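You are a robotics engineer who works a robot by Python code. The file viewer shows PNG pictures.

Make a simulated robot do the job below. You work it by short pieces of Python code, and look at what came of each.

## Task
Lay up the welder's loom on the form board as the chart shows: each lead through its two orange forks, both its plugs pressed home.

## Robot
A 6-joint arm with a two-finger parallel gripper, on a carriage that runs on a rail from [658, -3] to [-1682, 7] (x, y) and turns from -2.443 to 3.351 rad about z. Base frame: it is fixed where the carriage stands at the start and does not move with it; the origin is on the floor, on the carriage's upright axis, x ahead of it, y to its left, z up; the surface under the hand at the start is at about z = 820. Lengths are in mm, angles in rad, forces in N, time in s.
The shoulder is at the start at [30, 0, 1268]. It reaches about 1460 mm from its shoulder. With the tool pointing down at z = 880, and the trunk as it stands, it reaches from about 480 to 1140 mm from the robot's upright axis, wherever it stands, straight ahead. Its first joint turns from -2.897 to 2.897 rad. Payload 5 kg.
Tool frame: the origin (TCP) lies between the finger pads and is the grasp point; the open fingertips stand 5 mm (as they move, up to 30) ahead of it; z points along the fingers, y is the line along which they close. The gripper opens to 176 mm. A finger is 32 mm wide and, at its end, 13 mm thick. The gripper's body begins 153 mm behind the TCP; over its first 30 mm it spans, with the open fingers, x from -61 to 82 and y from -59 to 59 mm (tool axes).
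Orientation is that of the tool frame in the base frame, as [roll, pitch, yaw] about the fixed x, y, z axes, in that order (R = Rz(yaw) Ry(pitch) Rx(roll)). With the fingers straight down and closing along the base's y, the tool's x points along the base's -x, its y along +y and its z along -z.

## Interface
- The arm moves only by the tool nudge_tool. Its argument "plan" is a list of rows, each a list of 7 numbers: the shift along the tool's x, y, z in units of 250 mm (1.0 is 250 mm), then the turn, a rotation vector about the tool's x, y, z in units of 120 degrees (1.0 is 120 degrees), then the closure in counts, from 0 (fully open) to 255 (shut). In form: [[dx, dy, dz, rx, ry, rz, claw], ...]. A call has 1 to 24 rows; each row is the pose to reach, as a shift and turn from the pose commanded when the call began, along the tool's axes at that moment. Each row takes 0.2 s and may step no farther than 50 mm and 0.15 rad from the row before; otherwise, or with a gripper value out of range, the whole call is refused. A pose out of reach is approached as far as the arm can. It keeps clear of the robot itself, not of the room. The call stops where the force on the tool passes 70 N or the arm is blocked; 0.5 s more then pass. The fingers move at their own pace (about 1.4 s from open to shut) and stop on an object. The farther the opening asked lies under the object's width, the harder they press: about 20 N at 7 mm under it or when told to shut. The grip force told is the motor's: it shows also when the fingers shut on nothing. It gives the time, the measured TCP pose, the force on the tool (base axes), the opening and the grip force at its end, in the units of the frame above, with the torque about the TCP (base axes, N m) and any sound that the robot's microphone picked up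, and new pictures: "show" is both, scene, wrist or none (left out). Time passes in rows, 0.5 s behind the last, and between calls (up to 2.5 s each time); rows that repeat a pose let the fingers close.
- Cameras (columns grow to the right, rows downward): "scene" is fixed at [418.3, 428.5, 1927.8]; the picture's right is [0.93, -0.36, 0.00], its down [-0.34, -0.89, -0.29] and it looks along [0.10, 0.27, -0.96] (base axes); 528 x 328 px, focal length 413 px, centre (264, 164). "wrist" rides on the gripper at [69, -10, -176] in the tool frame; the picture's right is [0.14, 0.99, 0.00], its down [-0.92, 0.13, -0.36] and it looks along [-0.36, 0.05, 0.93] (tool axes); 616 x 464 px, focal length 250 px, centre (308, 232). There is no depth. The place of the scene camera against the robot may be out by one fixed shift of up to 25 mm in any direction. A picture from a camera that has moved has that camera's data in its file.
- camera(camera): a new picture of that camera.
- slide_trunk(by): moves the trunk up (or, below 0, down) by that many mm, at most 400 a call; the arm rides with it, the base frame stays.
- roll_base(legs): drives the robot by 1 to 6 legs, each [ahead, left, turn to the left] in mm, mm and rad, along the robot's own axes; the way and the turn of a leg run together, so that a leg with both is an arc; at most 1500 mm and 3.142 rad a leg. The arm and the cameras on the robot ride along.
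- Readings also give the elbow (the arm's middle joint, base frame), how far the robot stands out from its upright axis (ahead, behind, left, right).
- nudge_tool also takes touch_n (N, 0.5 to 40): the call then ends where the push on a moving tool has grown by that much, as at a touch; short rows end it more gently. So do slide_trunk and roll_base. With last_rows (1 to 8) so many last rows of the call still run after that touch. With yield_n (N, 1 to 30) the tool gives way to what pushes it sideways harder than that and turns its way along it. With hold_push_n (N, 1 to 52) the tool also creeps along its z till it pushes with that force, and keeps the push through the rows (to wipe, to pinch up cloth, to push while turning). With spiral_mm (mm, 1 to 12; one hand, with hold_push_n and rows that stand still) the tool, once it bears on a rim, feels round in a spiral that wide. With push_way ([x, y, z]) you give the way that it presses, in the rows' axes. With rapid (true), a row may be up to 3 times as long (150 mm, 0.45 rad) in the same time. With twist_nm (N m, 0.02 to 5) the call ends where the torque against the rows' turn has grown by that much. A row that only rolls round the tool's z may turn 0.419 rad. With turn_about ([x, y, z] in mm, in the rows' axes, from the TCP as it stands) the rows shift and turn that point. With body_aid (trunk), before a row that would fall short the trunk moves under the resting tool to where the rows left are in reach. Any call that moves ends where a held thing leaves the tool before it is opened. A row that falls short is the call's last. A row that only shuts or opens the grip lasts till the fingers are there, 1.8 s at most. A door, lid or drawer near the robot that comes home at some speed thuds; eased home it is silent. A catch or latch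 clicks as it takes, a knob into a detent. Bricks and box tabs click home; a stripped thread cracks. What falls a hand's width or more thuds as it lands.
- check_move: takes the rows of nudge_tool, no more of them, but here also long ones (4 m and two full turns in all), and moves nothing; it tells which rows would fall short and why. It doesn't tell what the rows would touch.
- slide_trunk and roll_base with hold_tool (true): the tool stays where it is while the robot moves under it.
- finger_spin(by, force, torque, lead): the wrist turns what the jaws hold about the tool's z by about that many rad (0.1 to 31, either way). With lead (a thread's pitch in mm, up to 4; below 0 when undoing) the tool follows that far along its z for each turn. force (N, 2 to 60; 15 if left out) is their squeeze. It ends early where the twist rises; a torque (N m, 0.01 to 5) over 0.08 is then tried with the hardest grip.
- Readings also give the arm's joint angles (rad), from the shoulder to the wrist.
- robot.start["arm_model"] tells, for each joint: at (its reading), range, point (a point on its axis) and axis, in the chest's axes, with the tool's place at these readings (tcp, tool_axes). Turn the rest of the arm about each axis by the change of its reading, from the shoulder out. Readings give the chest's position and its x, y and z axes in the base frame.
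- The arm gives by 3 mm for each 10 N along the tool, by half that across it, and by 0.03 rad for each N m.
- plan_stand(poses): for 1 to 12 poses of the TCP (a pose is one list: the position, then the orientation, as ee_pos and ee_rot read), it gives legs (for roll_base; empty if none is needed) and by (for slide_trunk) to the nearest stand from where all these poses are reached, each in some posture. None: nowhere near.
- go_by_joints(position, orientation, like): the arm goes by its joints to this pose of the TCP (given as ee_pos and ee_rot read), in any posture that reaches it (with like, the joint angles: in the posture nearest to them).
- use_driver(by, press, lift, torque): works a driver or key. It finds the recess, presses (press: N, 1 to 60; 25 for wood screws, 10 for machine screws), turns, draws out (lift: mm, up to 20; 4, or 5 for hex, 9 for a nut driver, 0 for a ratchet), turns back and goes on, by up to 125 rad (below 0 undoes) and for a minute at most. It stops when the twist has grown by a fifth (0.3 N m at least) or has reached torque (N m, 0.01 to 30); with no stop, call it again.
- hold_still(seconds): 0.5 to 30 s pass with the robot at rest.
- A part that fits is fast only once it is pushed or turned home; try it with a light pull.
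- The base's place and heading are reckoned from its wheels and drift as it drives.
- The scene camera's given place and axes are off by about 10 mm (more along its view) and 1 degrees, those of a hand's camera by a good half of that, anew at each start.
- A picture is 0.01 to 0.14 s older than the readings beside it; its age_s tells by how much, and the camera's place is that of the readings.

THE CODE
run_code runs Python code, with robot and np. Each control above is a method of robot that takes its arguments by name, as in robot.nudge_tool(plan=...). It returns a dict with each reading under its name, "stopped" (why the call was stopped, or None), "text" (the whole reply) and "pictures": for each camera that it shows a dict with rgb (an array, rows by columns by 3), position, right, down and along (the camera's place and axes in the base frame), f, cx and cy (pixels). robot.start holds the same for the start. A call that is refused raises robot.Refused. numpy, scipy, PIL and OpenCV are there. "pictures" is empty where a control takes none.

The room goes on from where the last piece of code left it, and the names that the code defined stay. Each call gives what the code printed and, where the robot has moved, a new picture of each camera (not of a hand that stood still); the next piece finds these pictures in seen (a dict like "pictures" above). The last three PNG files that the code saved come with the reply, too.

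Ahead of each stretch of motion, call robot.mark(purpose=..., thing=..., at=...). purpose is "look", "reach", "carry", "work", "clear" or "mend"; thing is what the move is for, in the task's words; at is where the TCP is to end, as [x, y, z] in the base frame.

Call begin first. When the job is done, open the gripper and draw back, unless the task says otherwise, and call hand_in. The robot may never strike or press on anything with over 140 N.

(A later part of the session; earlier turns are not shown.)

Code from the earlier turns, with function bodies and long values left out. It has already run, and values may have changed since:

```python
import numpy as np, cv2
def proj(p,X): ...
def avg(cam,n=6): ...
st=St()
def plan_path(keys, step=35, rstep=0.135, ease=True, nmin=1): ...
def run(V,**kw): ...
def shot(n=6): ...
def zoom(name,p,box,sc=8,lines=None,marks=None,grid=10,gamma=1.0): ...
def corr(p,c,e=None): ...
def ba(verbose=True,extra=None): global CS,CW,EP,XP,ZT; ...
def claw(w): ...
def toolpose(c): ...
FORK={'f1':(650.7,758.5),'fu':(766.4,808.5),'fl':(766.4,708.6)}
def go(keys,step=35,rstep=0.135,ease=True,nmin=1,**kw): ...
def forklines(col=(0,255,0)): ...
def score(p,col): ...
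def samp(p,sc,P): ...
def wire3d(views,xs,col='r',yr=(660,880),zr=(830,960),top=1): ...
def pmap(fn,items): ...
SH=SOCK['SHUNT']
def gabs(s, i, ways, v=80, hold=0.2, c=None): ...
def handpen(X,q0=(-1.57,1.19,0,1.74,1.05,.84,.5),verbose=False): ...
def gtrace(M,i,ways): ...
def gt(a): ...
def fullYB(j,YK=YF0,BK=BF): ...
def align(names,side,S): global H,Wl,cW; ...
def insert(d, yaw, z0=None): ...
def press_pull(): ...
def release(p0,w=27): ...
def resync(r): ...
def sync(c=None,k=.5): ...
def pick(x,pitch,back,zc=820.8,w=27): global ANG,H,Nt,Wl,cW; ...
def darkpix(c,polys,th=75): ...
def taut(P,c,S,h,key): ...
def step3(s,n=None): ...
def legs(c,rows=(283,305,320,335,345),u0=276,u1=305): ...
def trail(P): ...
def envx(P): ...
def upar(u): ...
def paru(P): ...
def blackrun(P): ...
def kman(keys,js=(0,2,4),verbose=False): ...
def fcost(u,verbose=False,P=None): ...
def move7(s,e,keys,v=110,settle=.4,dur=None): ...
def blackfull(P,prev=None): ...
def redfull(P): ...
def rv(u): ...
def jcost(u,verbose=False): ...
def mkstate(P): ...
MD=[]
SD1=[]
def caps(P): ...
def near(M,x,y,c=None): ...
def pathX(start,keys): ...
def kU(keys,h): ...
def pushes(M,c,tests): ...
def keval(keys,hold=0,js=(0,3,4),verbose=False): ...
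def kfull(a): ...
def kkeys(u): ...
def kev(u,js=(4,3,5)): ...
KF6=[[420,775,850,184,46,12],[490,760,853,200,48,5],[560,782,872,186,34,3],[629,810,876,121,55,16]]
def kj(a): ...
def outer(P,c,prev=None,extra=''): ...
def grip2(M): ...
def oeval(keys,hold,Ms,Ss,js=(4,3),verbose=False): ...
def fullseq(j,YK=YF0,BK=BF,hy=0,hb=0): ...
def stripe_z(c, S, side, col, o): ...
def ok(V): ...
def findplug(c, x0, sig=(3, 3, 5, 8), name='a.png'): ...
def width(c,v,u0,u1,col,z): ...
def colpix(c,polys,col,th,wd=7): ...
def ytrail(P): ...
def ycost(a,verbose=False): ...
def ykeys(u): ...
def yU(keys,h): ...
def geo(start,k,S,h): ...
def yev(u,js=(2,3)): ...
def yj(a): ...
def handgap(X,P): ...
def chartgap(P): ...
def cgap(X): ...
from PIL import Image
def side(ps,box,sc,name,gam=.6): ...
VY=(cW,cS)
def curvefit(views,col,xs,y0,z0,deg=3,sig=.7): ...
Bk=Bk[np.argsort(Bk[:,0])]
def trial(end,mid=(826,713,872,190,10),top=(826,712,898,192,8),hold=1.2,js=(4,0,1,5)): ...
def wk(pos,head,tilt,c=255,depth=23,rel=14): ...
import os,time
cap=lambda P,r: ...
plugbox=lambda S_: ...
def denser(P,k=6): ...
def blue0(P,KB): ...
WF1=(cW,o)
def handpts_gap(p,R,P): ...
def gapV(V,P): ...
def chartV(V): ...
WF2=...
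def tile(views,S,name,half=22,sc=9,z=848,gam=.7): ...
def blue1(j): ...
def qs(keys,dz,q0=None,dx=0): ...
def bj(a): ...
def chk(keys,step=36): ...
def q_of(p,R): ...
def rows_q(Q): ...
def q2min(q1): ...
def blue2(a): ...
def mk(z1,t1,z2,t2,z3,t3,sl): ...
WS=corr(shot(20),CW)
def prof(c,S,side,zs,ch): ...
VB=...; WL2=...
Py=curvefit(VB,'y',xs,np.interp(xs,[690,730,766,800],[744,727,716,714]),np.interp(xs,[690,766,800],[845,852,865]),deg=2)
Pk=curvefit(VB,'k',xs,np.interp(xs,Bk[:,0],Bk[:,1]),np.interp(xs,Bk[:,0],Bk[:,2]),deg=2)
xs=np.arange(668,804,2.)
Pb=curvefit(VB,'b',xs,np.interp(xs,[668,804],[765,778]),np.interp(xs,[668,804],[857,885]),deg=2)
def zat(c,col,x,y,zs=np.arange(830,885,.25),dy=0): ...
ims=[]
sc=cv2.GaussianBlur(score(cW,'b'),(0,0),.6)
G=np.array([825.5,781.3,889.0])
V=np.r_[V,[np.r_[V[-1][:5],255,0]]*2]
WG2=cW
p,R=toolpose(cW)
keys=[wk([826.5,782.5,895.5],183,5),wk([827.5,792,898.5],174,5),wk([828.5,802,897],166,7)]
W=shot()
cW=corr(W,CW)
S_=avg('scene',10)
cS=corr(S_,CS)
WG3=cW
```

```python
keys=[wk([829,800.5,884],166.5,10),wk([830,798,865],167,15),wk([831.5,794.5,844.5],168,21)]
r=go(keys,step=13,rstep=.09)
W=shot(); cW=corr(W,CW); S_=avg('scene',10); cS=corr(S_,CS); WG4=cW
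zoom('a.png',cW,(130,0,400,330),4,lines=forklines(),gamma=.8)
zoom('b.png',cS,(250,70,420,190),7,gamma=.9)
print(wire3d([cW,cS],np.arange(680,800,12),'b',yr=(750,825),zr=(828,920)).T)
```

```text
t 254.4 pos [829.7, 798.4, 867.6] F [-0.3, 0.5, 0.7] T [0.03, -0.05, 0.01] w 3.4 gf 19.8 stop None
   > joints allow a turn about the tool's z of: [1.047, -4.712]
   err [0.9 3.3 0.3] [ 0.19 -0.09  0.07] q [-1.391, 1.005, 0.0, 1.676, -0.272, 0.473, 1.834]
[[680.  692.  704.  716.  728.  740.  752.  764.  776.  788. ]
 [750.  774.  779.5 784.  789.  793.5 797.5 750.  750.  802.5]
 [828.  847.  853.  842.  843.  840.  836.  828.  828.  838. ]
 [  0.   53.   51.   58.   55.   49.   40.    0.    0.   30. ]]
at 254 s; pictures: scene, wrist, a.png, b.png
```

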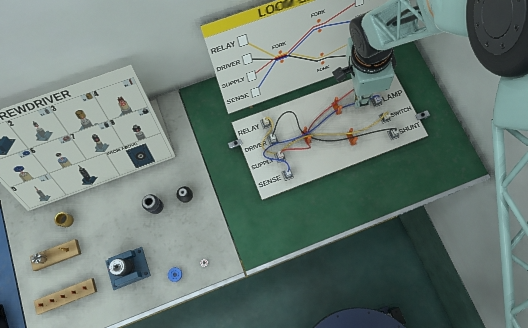

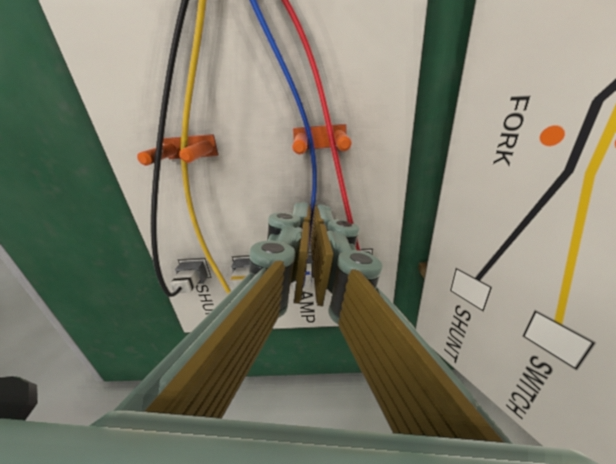

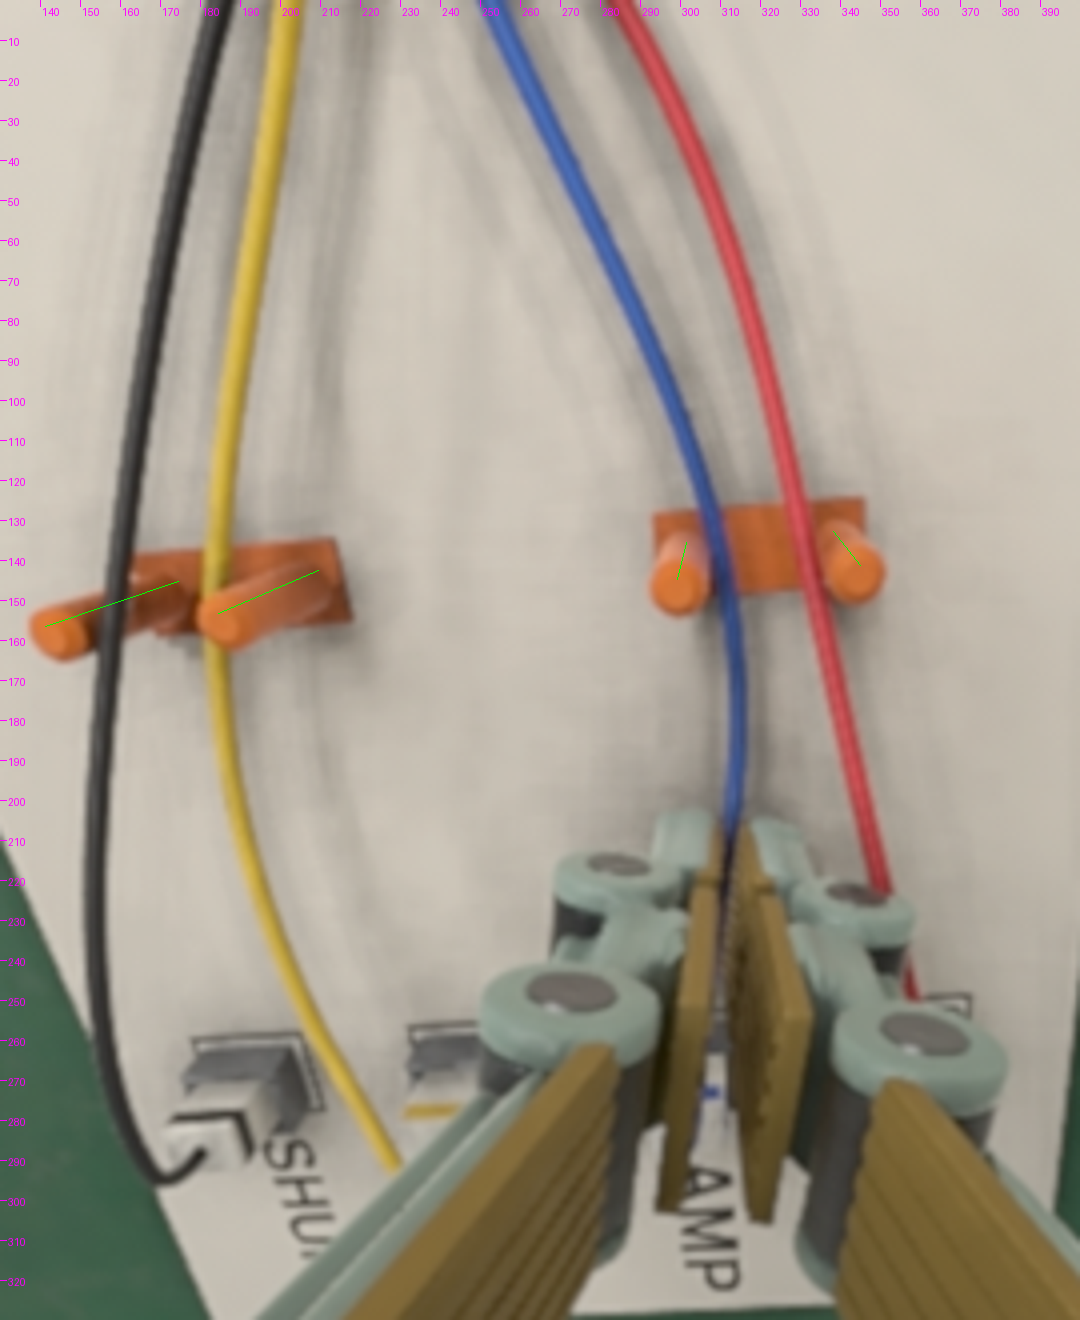

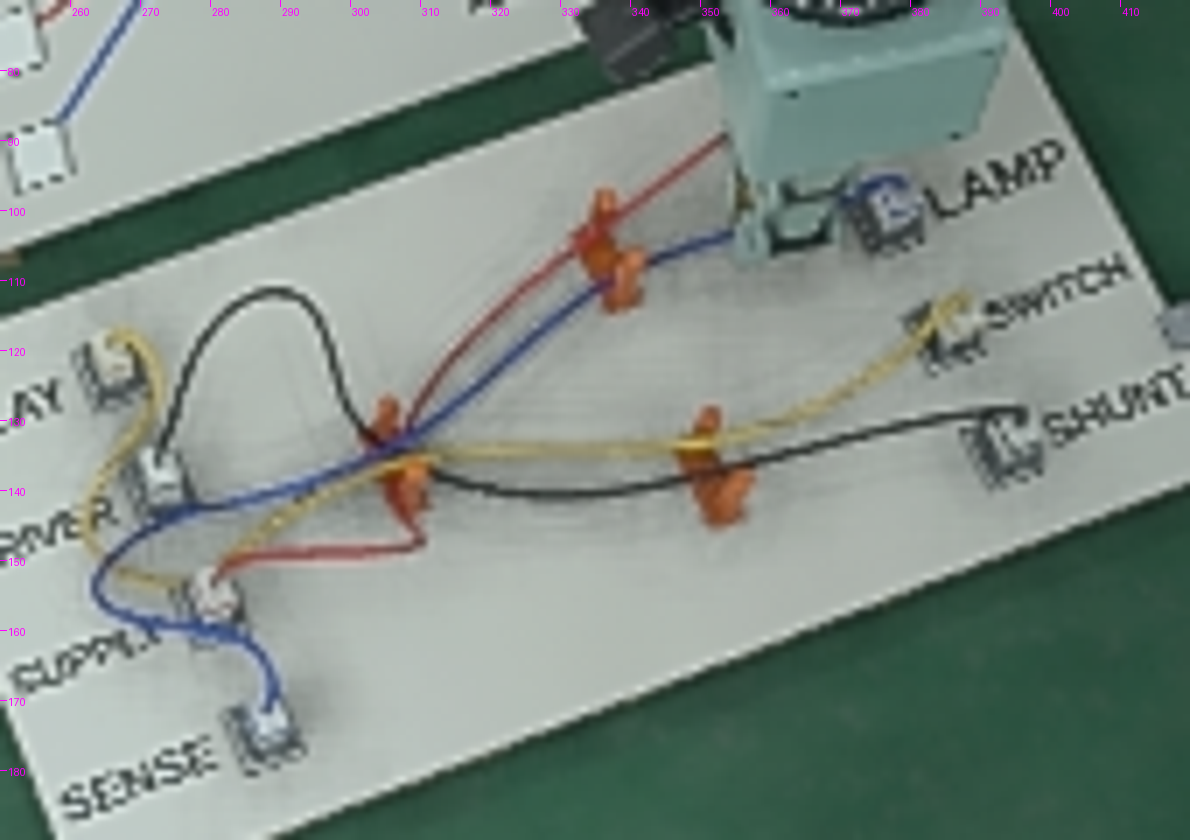

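```python
p0=st.p.copy(); zt=st.R[:,2]
robot.mark(purpose='clear',thing='blue lead',at=[818,778,985])
keys=[(p0-30*zt+[0,-2,0],168,-7,claw(14)),(p0-70*zt+[0,-6,0],171,-3,claw(18)),([818,778,985],178,6,claw(34))]
V=plan_path(keys,step=30); V[:,5]=np.minimum(V[:,5],claw(13)); V=np.r_[[np.r_[p0+[0,-1,0],st.yaw,st.pitch,claw(13),0]],V]; print(ok(V))
r=run(V)
W=shot(12); cW=corr(W,CW); S_=avg('scene',16); cS=corr(S_,CS); VE=(cW,cS)
zoom('a.png',cW,(170,0,450,330),4,lines=forklines(),gamma=.8)
zoom('b.png',cS,(250,60,420,190),7,gamma=.9)
for col,x,y,dy in(('y',766.4,716.3,-.2),('k',766.4,701,-.25),('r',766.4,816,.2),('b',766.4,801,.2)): print(col,zat(cS,col,x,y,dy=dy))
```

```text
True
t 256.2 pos [816.5, 779.2, 985.9] F [-0.6, -0.5, 0.1] T [-0.08, -0.06, 0.02] w 34.5 gf 0.1 stop None
   > joints allow a turn about the tool's z of: [1.745, -4.189]
   err [-1.5  1.2  0.9] [ 0.25 -0.45  0.05] q [-1.311, 0.843, 0.0, 1.726, 0.173, 0.597, 1.189]
y 857.0
k 864.75
r 857.5
b 884.75
at 256 s; pictures: scene, wrist, a.png, b.png
```

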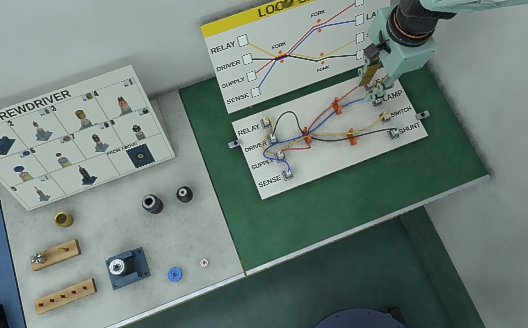

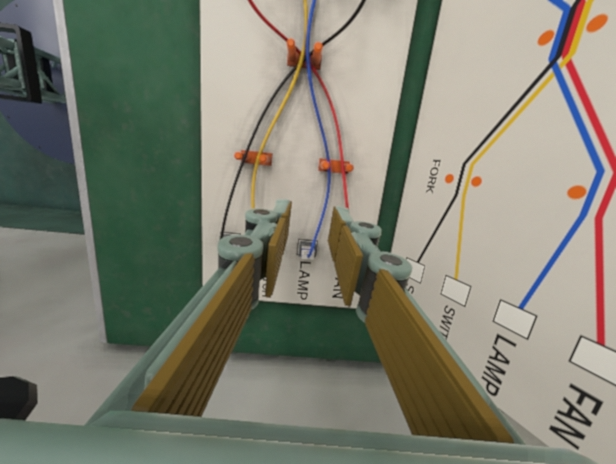

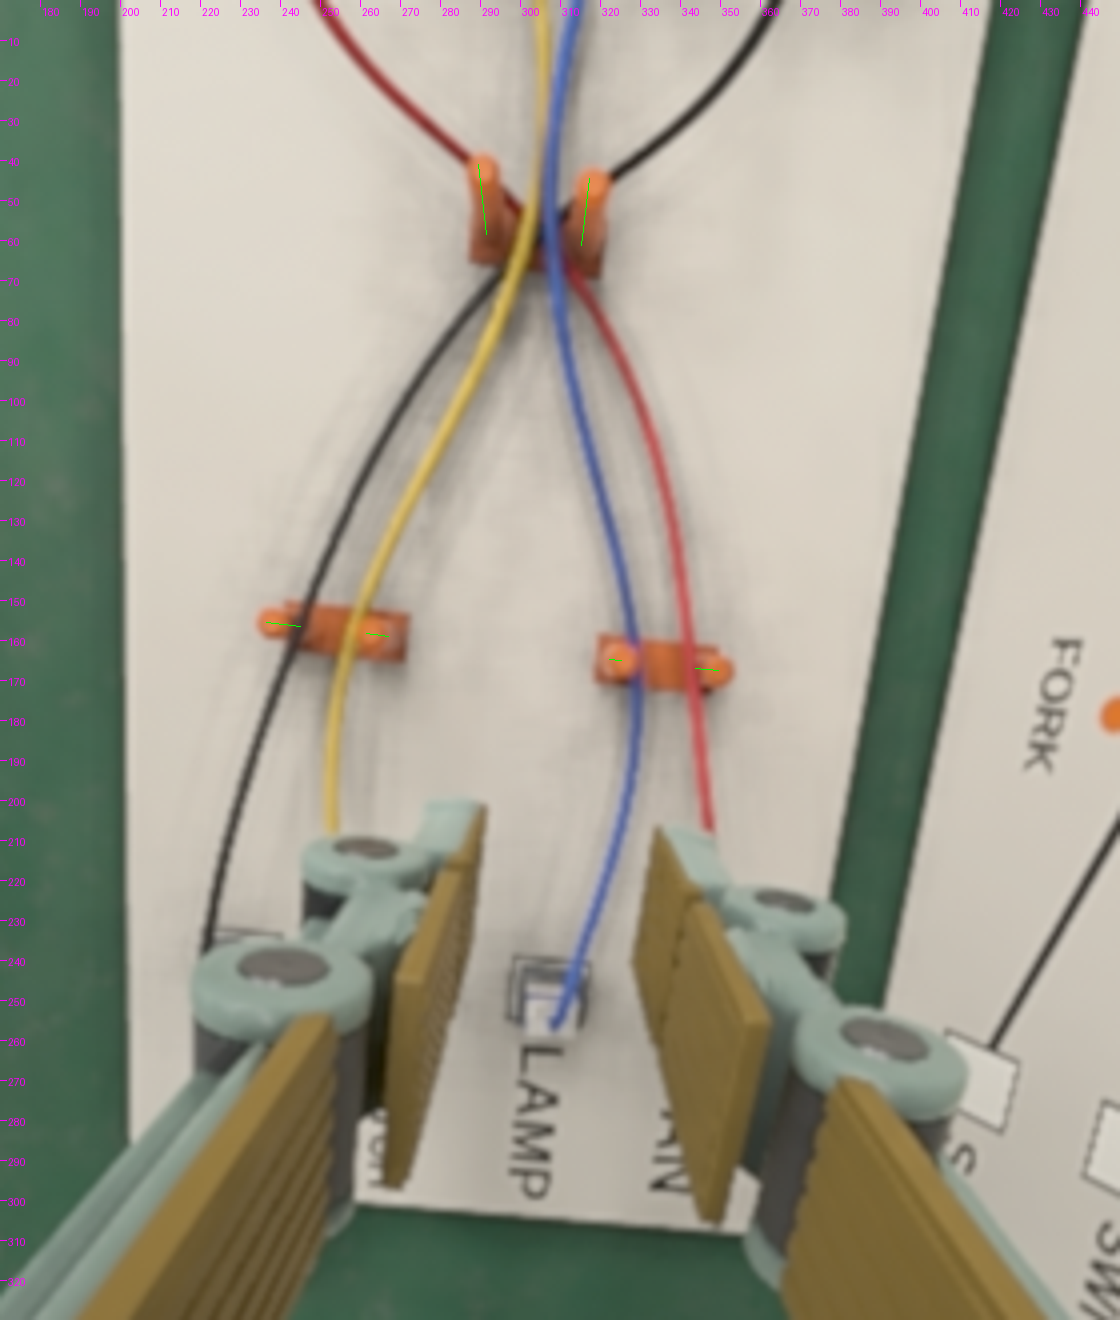

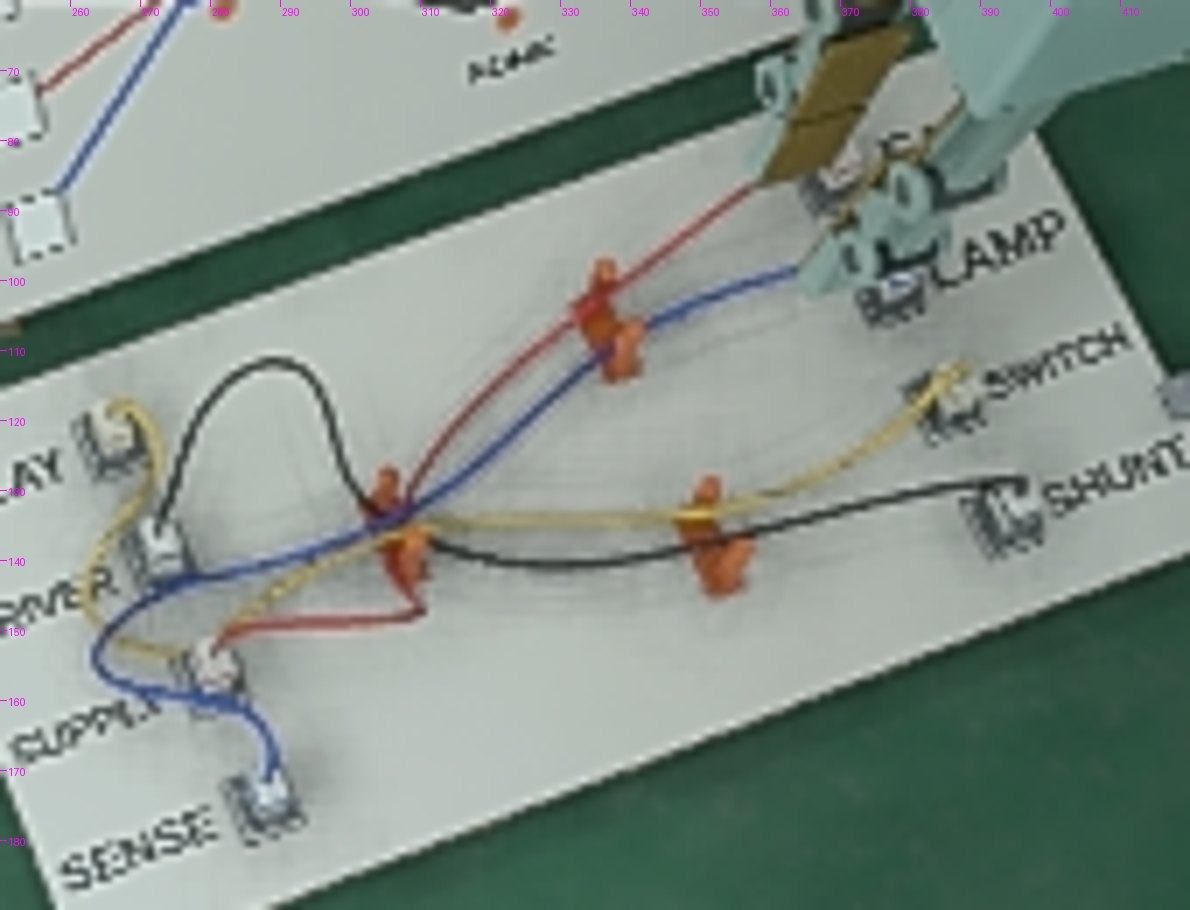

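```python
def blob(c,P,r=5):
    # centre of a prong's bright dome near the predicted place
    g=c['rgb'].astype(float); s=cv2.GaussianBlur(g[...,0]-.9*g[...,2],(0,0),1.2); u,v=proj(c,P); x0,y0=int(u)-r,int(v)-r
    w=s[y0:y0+2*r+1,x0:x0+2*r+1]; j=np.unravel_index(w.argmax(),w.shape); return np.array([x0+j[1]+.5,y0+j[0]+.5])-[u,v]
views={'VB':VB[0],'G2':WG2,'G3':WG3,'G4':WG4,'VE':VE[0]}
for k,c in views.items(): print(k,np.round(c['position']),[blob(c,[x,y+e,870]).round(1).tolist() for x,y in (FORK['fl'],FORK['fu']) for e in(-14,14)] if 'fl' in FORK else FORK)
def cross(c,col,x,y0,z0):
    # image line of the wire where it passes x: returns the y of the ridge for two heights
    sc=cv2.GaussianBlur(score(c,col),(0,0),.8); out=[]
    for z in (z0-10,z0+10):
        ys=np.arange(y0-14,y0+14,.1); v=samp(c,sc,np.c_[np.full(len(ys),x),ys,np.full(len(ys),z)]); w=np.maximum(v-.6*v.max(),0); j=v.argmax(); m=abs(ys-ys[j])<3.5; out.append((ys*w*m).sum()/(w*m).sum())
    return (out[0]+out[1])/2,(out[1]-out[0])/20
allv=list(views.values())+[VY[0],WS,WL2]
for col,ys_,zs_,vs in(('y',(722,711),(855,860),list(views.values())+[VE[1]]),('k',(707,696),(852,870),list(views.values())+[VE[1]]),('r',(812,821),(852,870),list(views.values())+[VE[1]]),('b',(795,801),(840,852),[VE[0],VE[1]])):
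    for x,y0,z0 in zip((746,787),ys_,zs_):
        C=np.array([cross(c,col,x,y0,z0) for c in vs]); A_=np.c_[np.ones(len(C)),-C[:,1]]; s,res,_,_=np.linalg.lstsq(A_,C[:,0],rcond=None); print(col,x,'y',s[0].round(1),'z',(z0+s[1]).round(1),'res',(A_@s-C[:,0]).round(1),'slopes',C[:,1].round(2))
```

```text
VB [ 768.  761. 1149.] [[0.9, -0.2], [-0.1, -0.2], [0.8, -0.6], [-1.1, -0.4]]
G2 [ 779.  767. 1092.] [[2.5, 1.3], [1.6, 0.6], [0.9, 0.0], [0.5, 1.9]]
G3 [ 783.  804. 1100.] [[1.9, -1.3], [0.3, -1.9], [0.0, -1.0], [0.2, -1.5]]
G4 [ 743.  804. 1033.] [[-1.7, 0.8], [-3.3, -1.0], [-1.0, -0.5], [-1.2, -1.1]]
VE [ 767.  769. 1166.] [[1.3, -0.3], [-0.6, -0.9], [0.4, -0.6], [0.2, -0.1]]
y 746 y 722.1 z 853.2 res [ 0.3 -1.6 -0.3  1.4 -0.1  0.3] slopes [ 0.16  0.24  0.39  0.45  0.18 -0.44]
y 787 y 713.0 z 861.6 res [ 0.4 -1.2 -1.   1.4 -0.   0.4] slopes [ 0.16  0.23  0.38  0.49  0.18 -0.28]
k 746 y 707.5 z 854.8 res [ 0.5 -1.4 -0.4  1.   0.1  0.2] slopes [ 0.21  0.3   0.46  0.53  0.23 -0.3 ]
k 787 y 696.9 z 871.5 res [ 0.3 -1.5 -0.5  1.3  0.   0.4] slopes [ 0.21  0.3   0.46  0.55  0.22 -0.29]
r 746 y 812.7 z 848.1 res [ 0.3 -0.7 -1.   1.  -0.4  0.6] slopes [-0.19 -0.23 -0.07 -0.04 -0.16 -0.27]
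r 787 y 820.2 z 867.8 res [ 0.5 -0.5 -1.   1.1 -0.5  0.5] slopes [-0.19 -0.23 -0.07 -0.04 -0.16 -0.27]
b 746 y 797.8 z 824.2 res [0. 0.] slopes [-0.11 -0.23]
b 787 y 805.0 z 836.0 res [-0. -0.] slopes [-0.11 -0.3 ]
at 256 s; pictures: none, as the robot has not moved
```

```python
t=time.time()
def dress_test(j):
    log=kfull((KF6,j,True)); M=MD[j]; M.wait(1.5); out=[f'{j} start {M.all()}']
    s0=M.state()
    for c,sg in(('k',-1),('r',1)):
        M.restore(s0); P=M.pts(c); p=(P[2]+P[3])/2; d=P[3]-P[2]; hd=np.degrees(np.arctan2(d[1],d[0]))%360; tl=np.degrees(np.arcsin(-d[2]/np.linalg.norm(d))); out.append(f'  {c} grip {p.round()} head {hd:.0f} tilt {tl:.0f}')
        for dx,z,t_ in((4,848,21),(8,846,21),(1,850,18)):
            M.restore(s0); gabs(M,2,[[p[0]+dx/2,p[1],(p[2]+z)/2,hd,(tl+t_)/2],[p[0]+dx,p[1],z,hd,t_]],v=60,hold=2.5,c=c); M.wait(2); out.append(f'     {dx,z,t_} {M.all()}')
    return '\n'.join(out)
for l in pmap(dress_test,[0,4,1,2]): print(l)
print(time.time()-t)
```

```text
Process ForkProcess-198:
Traceback (most recent call last):
Traceback (most recent call last):
  File "code64", line 45, in pmap
    p=ctx.Process(target=w); p.start(); r0=[fn(x) for x in items[0::2]]; r1=a.recv(); p.join(); out=[None]*len(items); out[0::2]=r0; out[1::2]=r1; return out
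                                            ~~^^^
  File "code263", line 3, in dress_test
    log=kfull((KF6,j,True)); M=MD[j]; M.wait(1.5); out=[f'{j} start {M.all()}']
  File "code177", line 7, in kfull
    M=(MD if full else MQ)[j]; M.restore((SD1 if full else SQ)[j]); M.move(1,[BT],settle=2.0); T=M.T()
                                                                    ~~~~~~^^^^^^^^^^^^^^^^^^^
  File "code75", line 45, in z
    o=s.c; s.c=c or o; v=zat(s,f); s.c=o; return v
                         ~~~^^^^^
TypeError: zat() missing 2 required positional arguments: 'x' and 'y'

    self.run()
    ~~~~~~~~^^
    self._target(*self._args, **self._kwargs)
    ~~~~~~~~~~~~^^^^^^^^^^^^^^^^^^^^^^^^^^^^^
  File "code64", line 44, in w
    def w(): b.send([fn(x) for x in items[1::2]])
                     ~~^^^
  File "code263", line 3, in dress_test
    log=kfull((KF6,j,True)); M=MD[j]; M.wait(1.5); out=[f'{j} start {M.all()}']
  File "code177", line 7, in kfull
    M=(MD if full else MQ)[j]; M.restore((SD1 if full else SQ)[j]); M.move(1,[BT],settle=2.0); T=M.T()
                                                                    ~~~~~~^^^^^^^^^^^^^^^^^^^
  File "<string>", line 9, in move7
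  File "code75", line 45, in z
    o=s.c; s.c=c or o; v=zat(s,f); s.c=o; return v
                         ~~~^^^^^
TypeError: zat() missing 2 required positional arguments: 'x' and 'y'
at 256 s; pictures: none, as the robot has not moved
```

```python
zat_img=zat
def zat(M,f):
    P=M.pts(); x,y=FORK[f]; best=920
    for a,b in zip(P[:-1],P[1:]):
        if (a[0]-x)*(b[0]-x)<=0 and a[0]!=b[0]:
            q=a+(b-a)*(x-a[0])/(b[0]-a[0])
            if abs(q[1]-y)<14: best=min(best,q[2])
    return best
print(KF6)
for j in range(len(MD)):
    try: print(j,MD[j].cols,MD[j].all())
    except Exception as e: print(j,repr(e))
print(SH,FORK)
for j in (4,): MD[j].restore(SD1[j]); print(np.round(MD[j].plugB(),1), MD[j].all())
```

```text
[[420, 775, 850, 184, 46, 12], [490, 760, 853, 200, 48, 5], [560, 782, 872, 186, 34, 3], [629, 810, 876, 121, 55, 16]]
0 ['r', 'k'] r:860/839[595, 708, 926] k:865/848[631, 758, 847]
1 ['r', 'k'] r:860/839[594, 707, 926] k:857/845[587, 807, 931]
2 ['r', 'k'] r:856/837[599, 706, 927] k:850/841[589, 796, 939]
3 ['r', 'k'] r:857/838[592, 709, 925] k:856/920[599, 802, 944]
4 ['r', 'k'] r:920/920[606, 710, 919] k:873/855[631, 758, 853]
(881.6, 677.3) {'f1': (650.7, 758.5), 'fu': (766.4, 808.5), 'fl': (766.4, 708.6)}
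[393.7 838.7 829.4 161.7  14.1] r:920/920[606, 710, 919] k:873/855[631, 758, 853]
at 256 s; pictures: none, as the robot has not moved
```

```python
BT=[393.7,838.7,829.4,161.7,16]
def dress_test(j):
    M=MD[j]
    if j in(0,5): kfull((KF6,j,True))
    M.wait(1.5); out=[f'{j} start {M.all()}']; s0=M.state(); c0=M.c
    for c,sg in(('k',-1),('r',1)):
        M.restore(s0); P=M.pts(c); p=(P[2]+P[3])/2; d=P[3]-P[2]; hd=np.degrees(np.arctan2(d[1],d[0]))%360; tl=np.degrees(np.arcsin(-d[2]/np.linalg.norm(d))); out.append(f'  {c} grip {p.round()} head {hd:.0f} tilt {tl:.0f}')
        for dx,z,t_ in((4,848,21),(9,846,21),(1,852,20)):
            M.restore(s0); gabs(M,2,[[p[0]+dx/2,p[1],(p[2]+z)/2,hd,(tl+t_)/2],[p[0]+dx,p[1],z,hd,t_]],v=60,hold=2.5,c=c); M.wait(2); out.append(f'     {dx,z,t_} {M.all()}')
    M.restore(s0); return '\n'.join(out)
t=time.time()
for l in pmap(dress_test,[1,2,0,5] if len(MD)>5 else [1,2,0]): print(l)
print(time.time()-t)
```

```text
1 start r:860/839[594, 708, 926] k:857/845[587, 807, 931]
  k grip [825. 687. 882.] head 167 tilt 12
     (4, 848, 21) r:861/840[594, 708, 926] k:839/845[585, 808, 931]
     (9, 846, 21) r:861/840[594, 708, 926] k:836/845[586, 807, 931]
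     (1, 852, 20) r:861/840[594, 708, 926] k:842/846[583, 808, 932]
  r grip [827. 828. 887.] head 192 tilt 10
     (4, 848, 21) r:920/920[-285, 0, 0] k:920/920[-285, 0, 0]
     (9, 846, 21) r:920/920[-490, -2, 243] k:920/920[-459, 15, 294]
     (1, 852, 20) r:920/920[-513, 0, 141] k:920/920[-513, 0, 141]
2 start r:856/837[599, 706, 927] k:850/841[589, 796, 939]
  k grip [822. 686. 876.] head 167 tilt 19
     (4, 848, 21) r:856/837[599, 706, 928] k:838/842[589, 797, 939]
     (9, 846, 21) r:856/838[599, 706, 928] k:836/842[591, 795, 938]
     (1, 852, 20) r:856/837[599, 706, 928] k:842/842[588, 797, 939]
  r grip [824. 828. 882.] head 192 tilt 16
     (4, 848, 21) r:920/920[-539, 3, 196] k:920/920[-538, 3, 200]
     (9, 846, 21) r:920/920[-212, 15, 199] k:920/920[-145, 40, 275]
     (1, 852, 20) r:920/920[-268, -27, 171] k:920/920[24, 46, 3]
0 start r:860/839[595, 708, 926] k:854/845[586, 804, 934]
  k grip [825. 687. 880.] head 167 tilt 14
     (4, 848, 21) r:859/840[595, 708, 926] k:838/845[584, 805, 934]
     (9, 846, 21) r:860/840[595, 708, 927] k:836/844[585, 803, 934]
     (1, 852, 20) r:859/840[595, 708, 927] k:841/845[582, 805, 935]
  r grip [826. 828. 885.] head 192 tilt 11
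     (4, 848, 21) r:920/920[-522, 0, 120] k:920/920[-522, 0, 120]
     (9, 846, 21) r:920/920[-223, -75, 357] k:920/920[-194, -130, 300]
     (1, 852, 20) r:920/920[-285, 0, 0] k:920/920[-285, 0, 0]
479.17239022254944
at 256 s; pictures: none, as the robot has not moved
```

```python
def tri2(col,x,y0,z0,vs):
    for it in range(2):
        C=np.array([cross(c,col,x,y0,z0) for c in vs]); A_=np.c_[np.ones(len(C)),-C[:,1]]; s=np.linalg.lstsq(A_,C[:,0],rcond=None)[0]; y0,z0=s[0],z0+s[1]
    return np.round([x,y0,z0],1),(A_@s-C[:,0]).round(1)
for x,y0,z0 in((806,693,878),(816,690,881),(826,688,884),(836,686,885),(848,683,885)): print('k',*tri2('k',x,y0,z0,[WG2,WG3,WG4,VE[1]]))
for x,y0,z0 in((806,712,865),(816,712,868),(826,714,871),(836,717,874),(846,720,878)): print('y',*tri2('y',x,y0,z0,[WG2,WG3,WG4,VE[1]]))
for x,y0,z0 in((786,820,868),(796,822,873),(806,824,878)): print('r',*tri2('r',x,y0,z0,[WG2,VB[0],VE[0],WG4,VE[1]]))
for x,y0,z0 in((816,826,881),(826,828,884)): print('r',cross(VE[1],'r',x,y0,z0),cross(WG2,'r',x,y0,z0))
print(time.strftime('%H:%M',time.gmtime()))
```

```text
k [806.  692.6 878.1] [-1.4 -0.6  1.5  0.5]
k [816.  690.6 880.9] [-1.4 -0.7  1.5  0.5]
k [826.  688.7 883.1] [-1.3 -0.9  1.6  0.6]
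k [836.  686.6 884.2] [-1.4 -1.1  1.9  0.6]
k [848.  681.8 879.3] [-2.3 -1.3  3.   0.7]
y [806.  712.9 865.7] [-1.  -1.   1.5  0.6]
y [816.  713.6 867.6] [-1.  -1.2  1.5  0.7]
y [826.  714.9 869.2] [-1.  -1.3  1.5  0.7]
y [836.  716.6 870.4] [-1.  -1.3  1.6  0.8]
y [846.  719.1 872.1] [-0.9 -1.5  1.6  0.9]
r [786.  819.1 870.9] [-0.5  0.3 -0.8  0.4  0.6]
r [796.  821.  875.4] [-0.5  0.3 -0.7  0.3  0.6]
code262:11: RuntimeWarning: invalid value encountered in scalar divide
  ys=np.arange(y0-14,y0+14,.1); v=samp(c,sc,np.c_[np.full(len(ys),x),ys,np.full(len(ys),z)]); w=np.maximum(v-.6*v.max(),0); j=v.argmax(); m=abs(ys-ys[j])<3.5; out.append((ys*w*m).sum()/(w*m).sum())
Traceback (most recent call last):
  File "code266", line 7, in <module>
    for x,y0,z0 in((786,820,868),(796,822,873),(806,824,878)): print('r',*tri2('r',x,y0,z0,[WG2,VB[0],VE[0],WG4,VE[1]]))
                                                                          ~~~~^^^^^^^^^^^^^^^^^^^^^^^^^^^^^^^^^^^^^^^^^
  File "code266", line 3, in tri2
    C=np.array([cross(c,col,x,y0,z0) for c in vs]); A_=np.c_[np.ones(len(C)),-C[:,1]]; s=np.linalg.lstsq(A_,C[:,0],rcond=None)[0]; y0,z0=s[0],z0+s[1]
                                                                                         ~~~~~~~~~~~~~~~^^^^^^^^^^^^^^^^^^^^^^
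numpy.linalg.LinAlgError: SVD did not converge in Linear Least Squares
at 256 s; pictures: none, as the robot has not moved
```

```python
def pinch(G,head,tilt,pre,w=20,step=30):
    keys=pre+[wk(np.array(G)+[-3,0,30],head,tilt,claw(w)),wk(G,head,tilt,claw(w))]
    V=plan_path(keys,step=step); V=np.r_[V,[np.r_[V[-1][:5],255,0]]]
    if not ok(V): raise RuntimeError
    return run(V)
def press_down(E,head,tilt,n=6):
    V=plan_path([wk(E,head,tilt)],step=13,rstep=.09); V=np.r_[V,[V[-1]]*n]
    if not ok(V): raise RuntimeError
    return run(V)
robot.mark(purpose='reach',thing='red lead, by its wire near FAN',at=list(np.round(wk([826,826,884],191,11)[0],1)))
r=pinch([826,826,884],191,11,[])
if 1.2<r['width']<5 and not r['stopped']:
    robot.mark(purpose='work',thing='red lead, down into its second orange fork',at=list(np.round(wk([830,826,847],191,21)[0],1)))
    r=press_down([830,826,847],191,21)
W=shot(); cW=corr(W,CW); S_=avg('scene',10); cS=corr(S_,CS); WR=cW
zoom('a.png',cW,(130,0,400,330),4,lines=forklines(),gamma=.8)
zoom('b.png',cS,(250,60,420,190),7,gamma=.9)
```

```text
t 258.0 pos [824.9, 828.4, 908.2] F [-0.3, 0.2, -0.2] T [0.03, 0.01, 0.05] w 3.1 gf 19.2 stop None
   > joints allow a turn about the tool's z of: [1.92, -4.014]
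   err [-2.3  2.2  1.2] [-0.15  0.01  0.04] q [-1.335, 0.988, 0.0, 1.58, 0.082, 0.6, 1.066]
t 260.1 pos [826.7, 826.9, 873.2] F [0.5, -0.2, 1.2] T [0.0, 0.0, 0.0] w 3.1 gf 19.8 stop None
   > mean force: [0.3, 0.48, 0.7]
   > joints allow a turn about the tool's z of: [1.571, -4.363]
   err [-0.5  1.4  3.4] [ 0.1  -0.03 -0.07] q [-1.396, 1.011, 0.0, 1.641, -0.264, 0.456, 1.431]
at 260 s; pictures: scene, wrist, a.png, b.png
```

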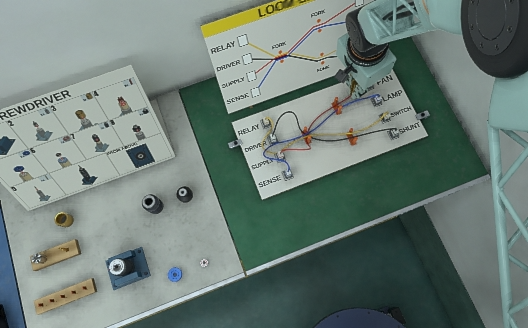

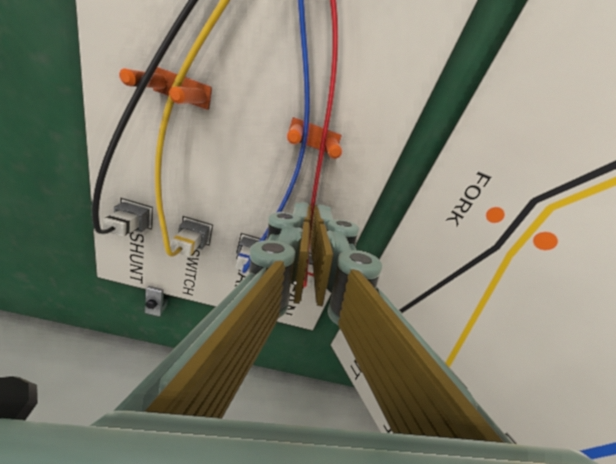

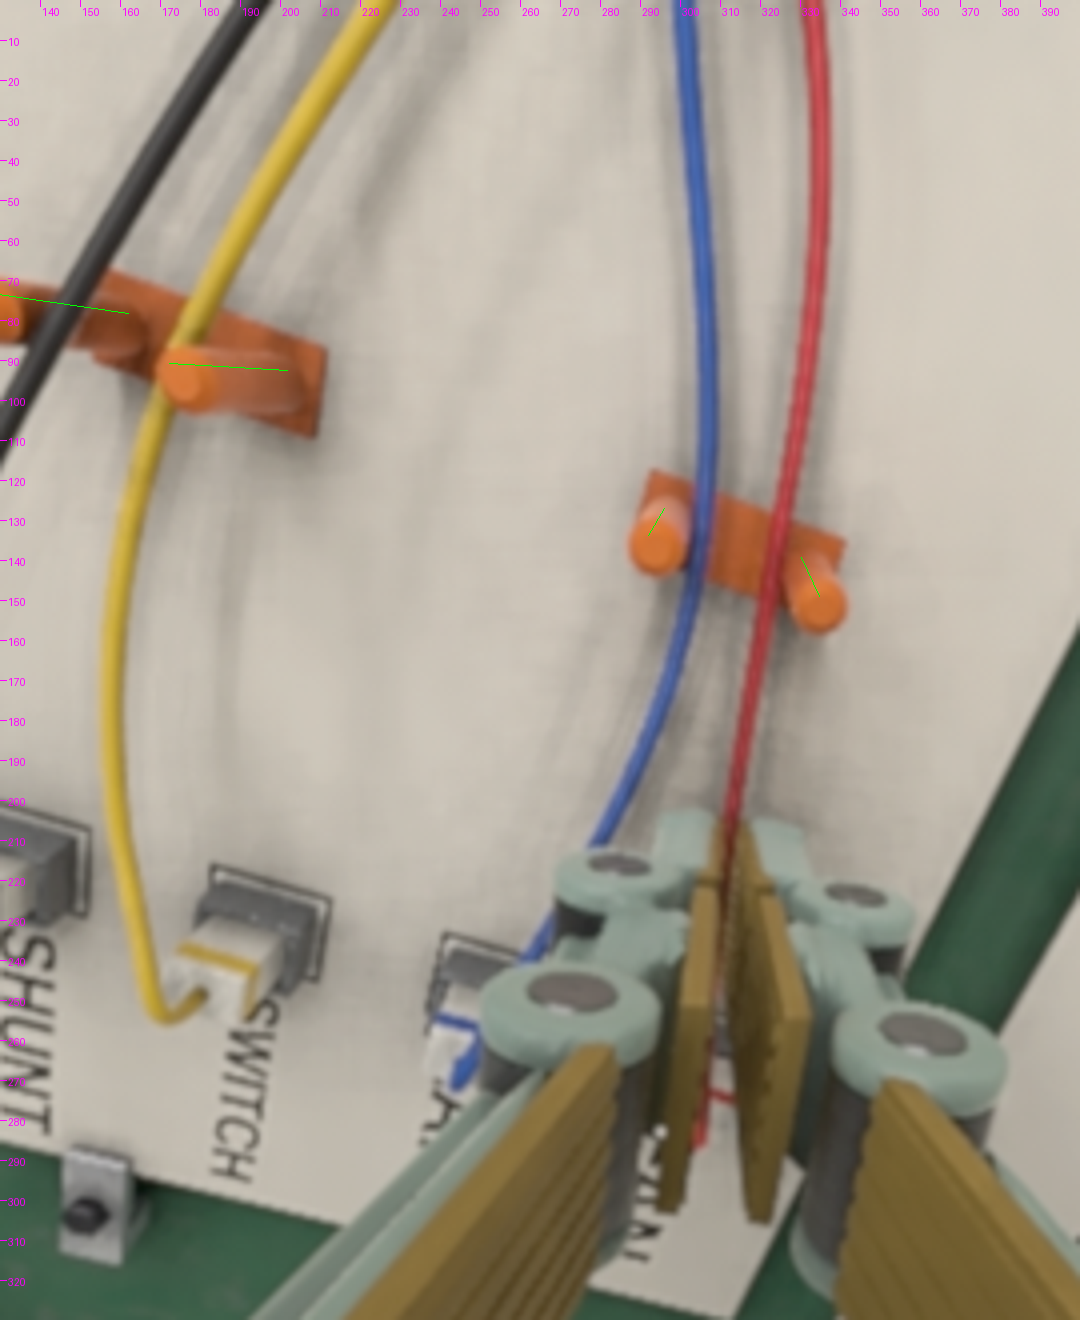

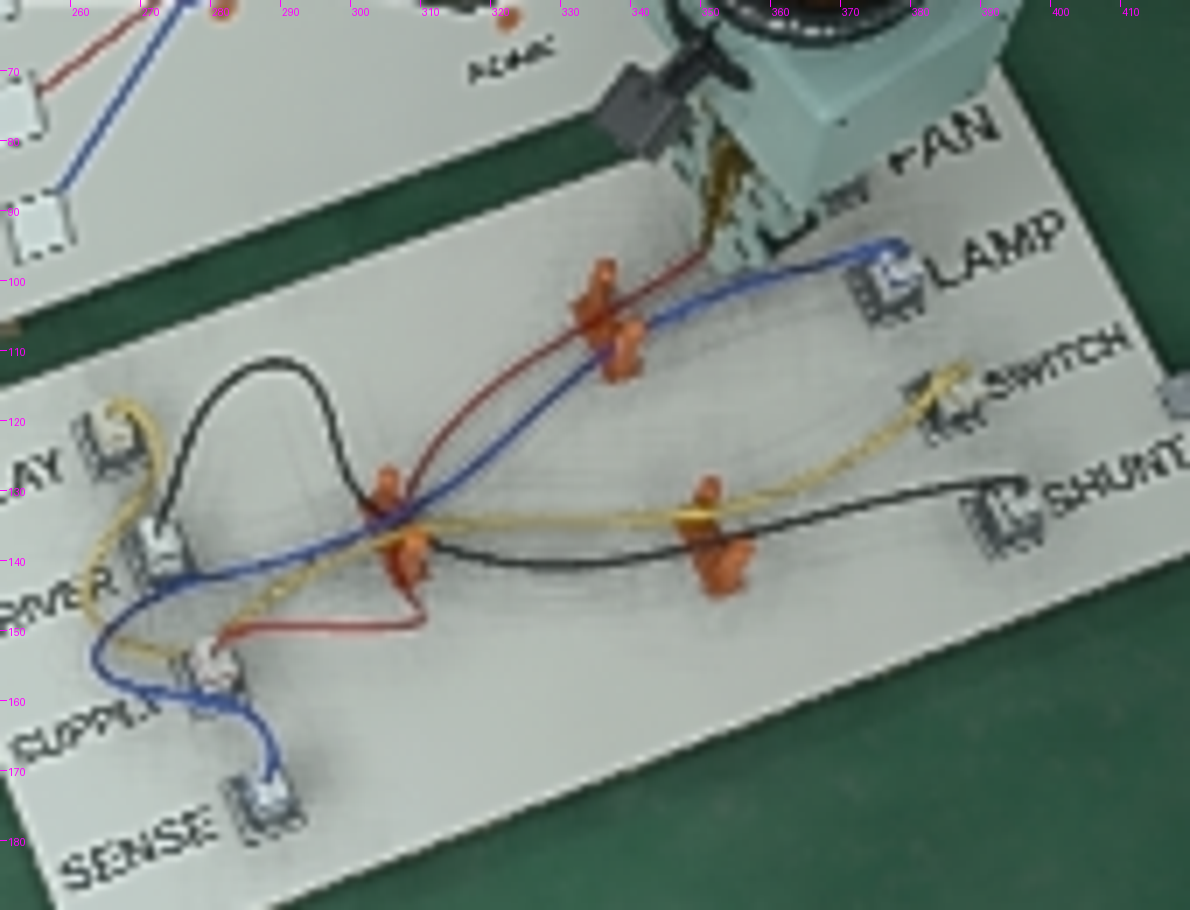

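```python
def letgo(w=13):
    p0=st.p.copy(); zt=st.R[:,2]
    return np.r_[p0,st.yaw,st.pitch,claw(w),0],[(p0-28*zt,st.yaw,st.pitch,claw(w)),(p0-58*zt,st.yaw,st.pitch+3,claw(w+2))]
def hop(G,head,tilt,w,thing_from,thing_to,over):
    o,pre=letgo(); keys=pre+[over,wk(np.array(G)+[-3,0,32],head,tilt,claw(w)),wk(G,head,tilt,claw(w))]
    V=plan_path(keys,step=30); V[:,5]=np.minimum(V[:,5],claw(13)); V=np.r_[[o],V,[np.r_[V[-1][:5],255,0]]]
    if not ok(V): raise RuntimeError
    robot.mark(purpose='reach',thing=thing_to,at=list(np.round(wk(G,head,tilt)[0],1)))
    return run(V)
Gy=[826,714.5,867.5]
r=hop(Gy,188,8,17,'red lead','yellow lead, by its wire near SWITCH',([822,770,944],189,1,claw(17)))
if 1.2<r['width']<5 and not r['stopped']:
    robot.mark(purpose='work',thing='yellow lead, down into its second orange fork',at=list(np.round(wk([830,716.5,842],189,22)[0],1)))
    r=press_down([830,716.5,842],189,22)
W=shot(); cW=corr(W,CW); S_=avg('scene',10); cS=corr(S_,CS); WY2=cW
zoom('a.png',cW,(220,0,490,330),4,lines=forklines(),gamma=.8)
zoom('b.png',cS,(250,60,420,190),7,gamma=.9)
```

```text
t 263.6 pos [826.8, 716.8, 890.1] F [0.4, 0.7, 1.0] T [0.01, -0.01, 0.05] w 3.1 gf 19.9 stop None
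   > joints allow a turn about the tool's z of: [2.094, -3.84]
   err [-1.6  2.  -0.3] [ 0.01  0.13 -0.23] q [-1.274, 0.929, 0.0, 1.843, 0.234, 0.428, 0.913]
t 265.8 pos [828.0, 716.4, 865.9] F [1.2, 0.2, 1.1] T [0.02, -0.03, -0.01] w 3.1 gf 20.2 stop None
   > mean force: [0.3, 0.12, 0.6]
   > joints allow a turn about the tool's z of: [1.222, -4.712]
   err [1.2 0.4 1.1] [-0.04 -0.32 -0.04] q [-1.377, 0.944, 0.0, 1.915, -0.534, 0.269, 1.726]
at 266 s; pictures: scene, wrist, a.png, b.png
```

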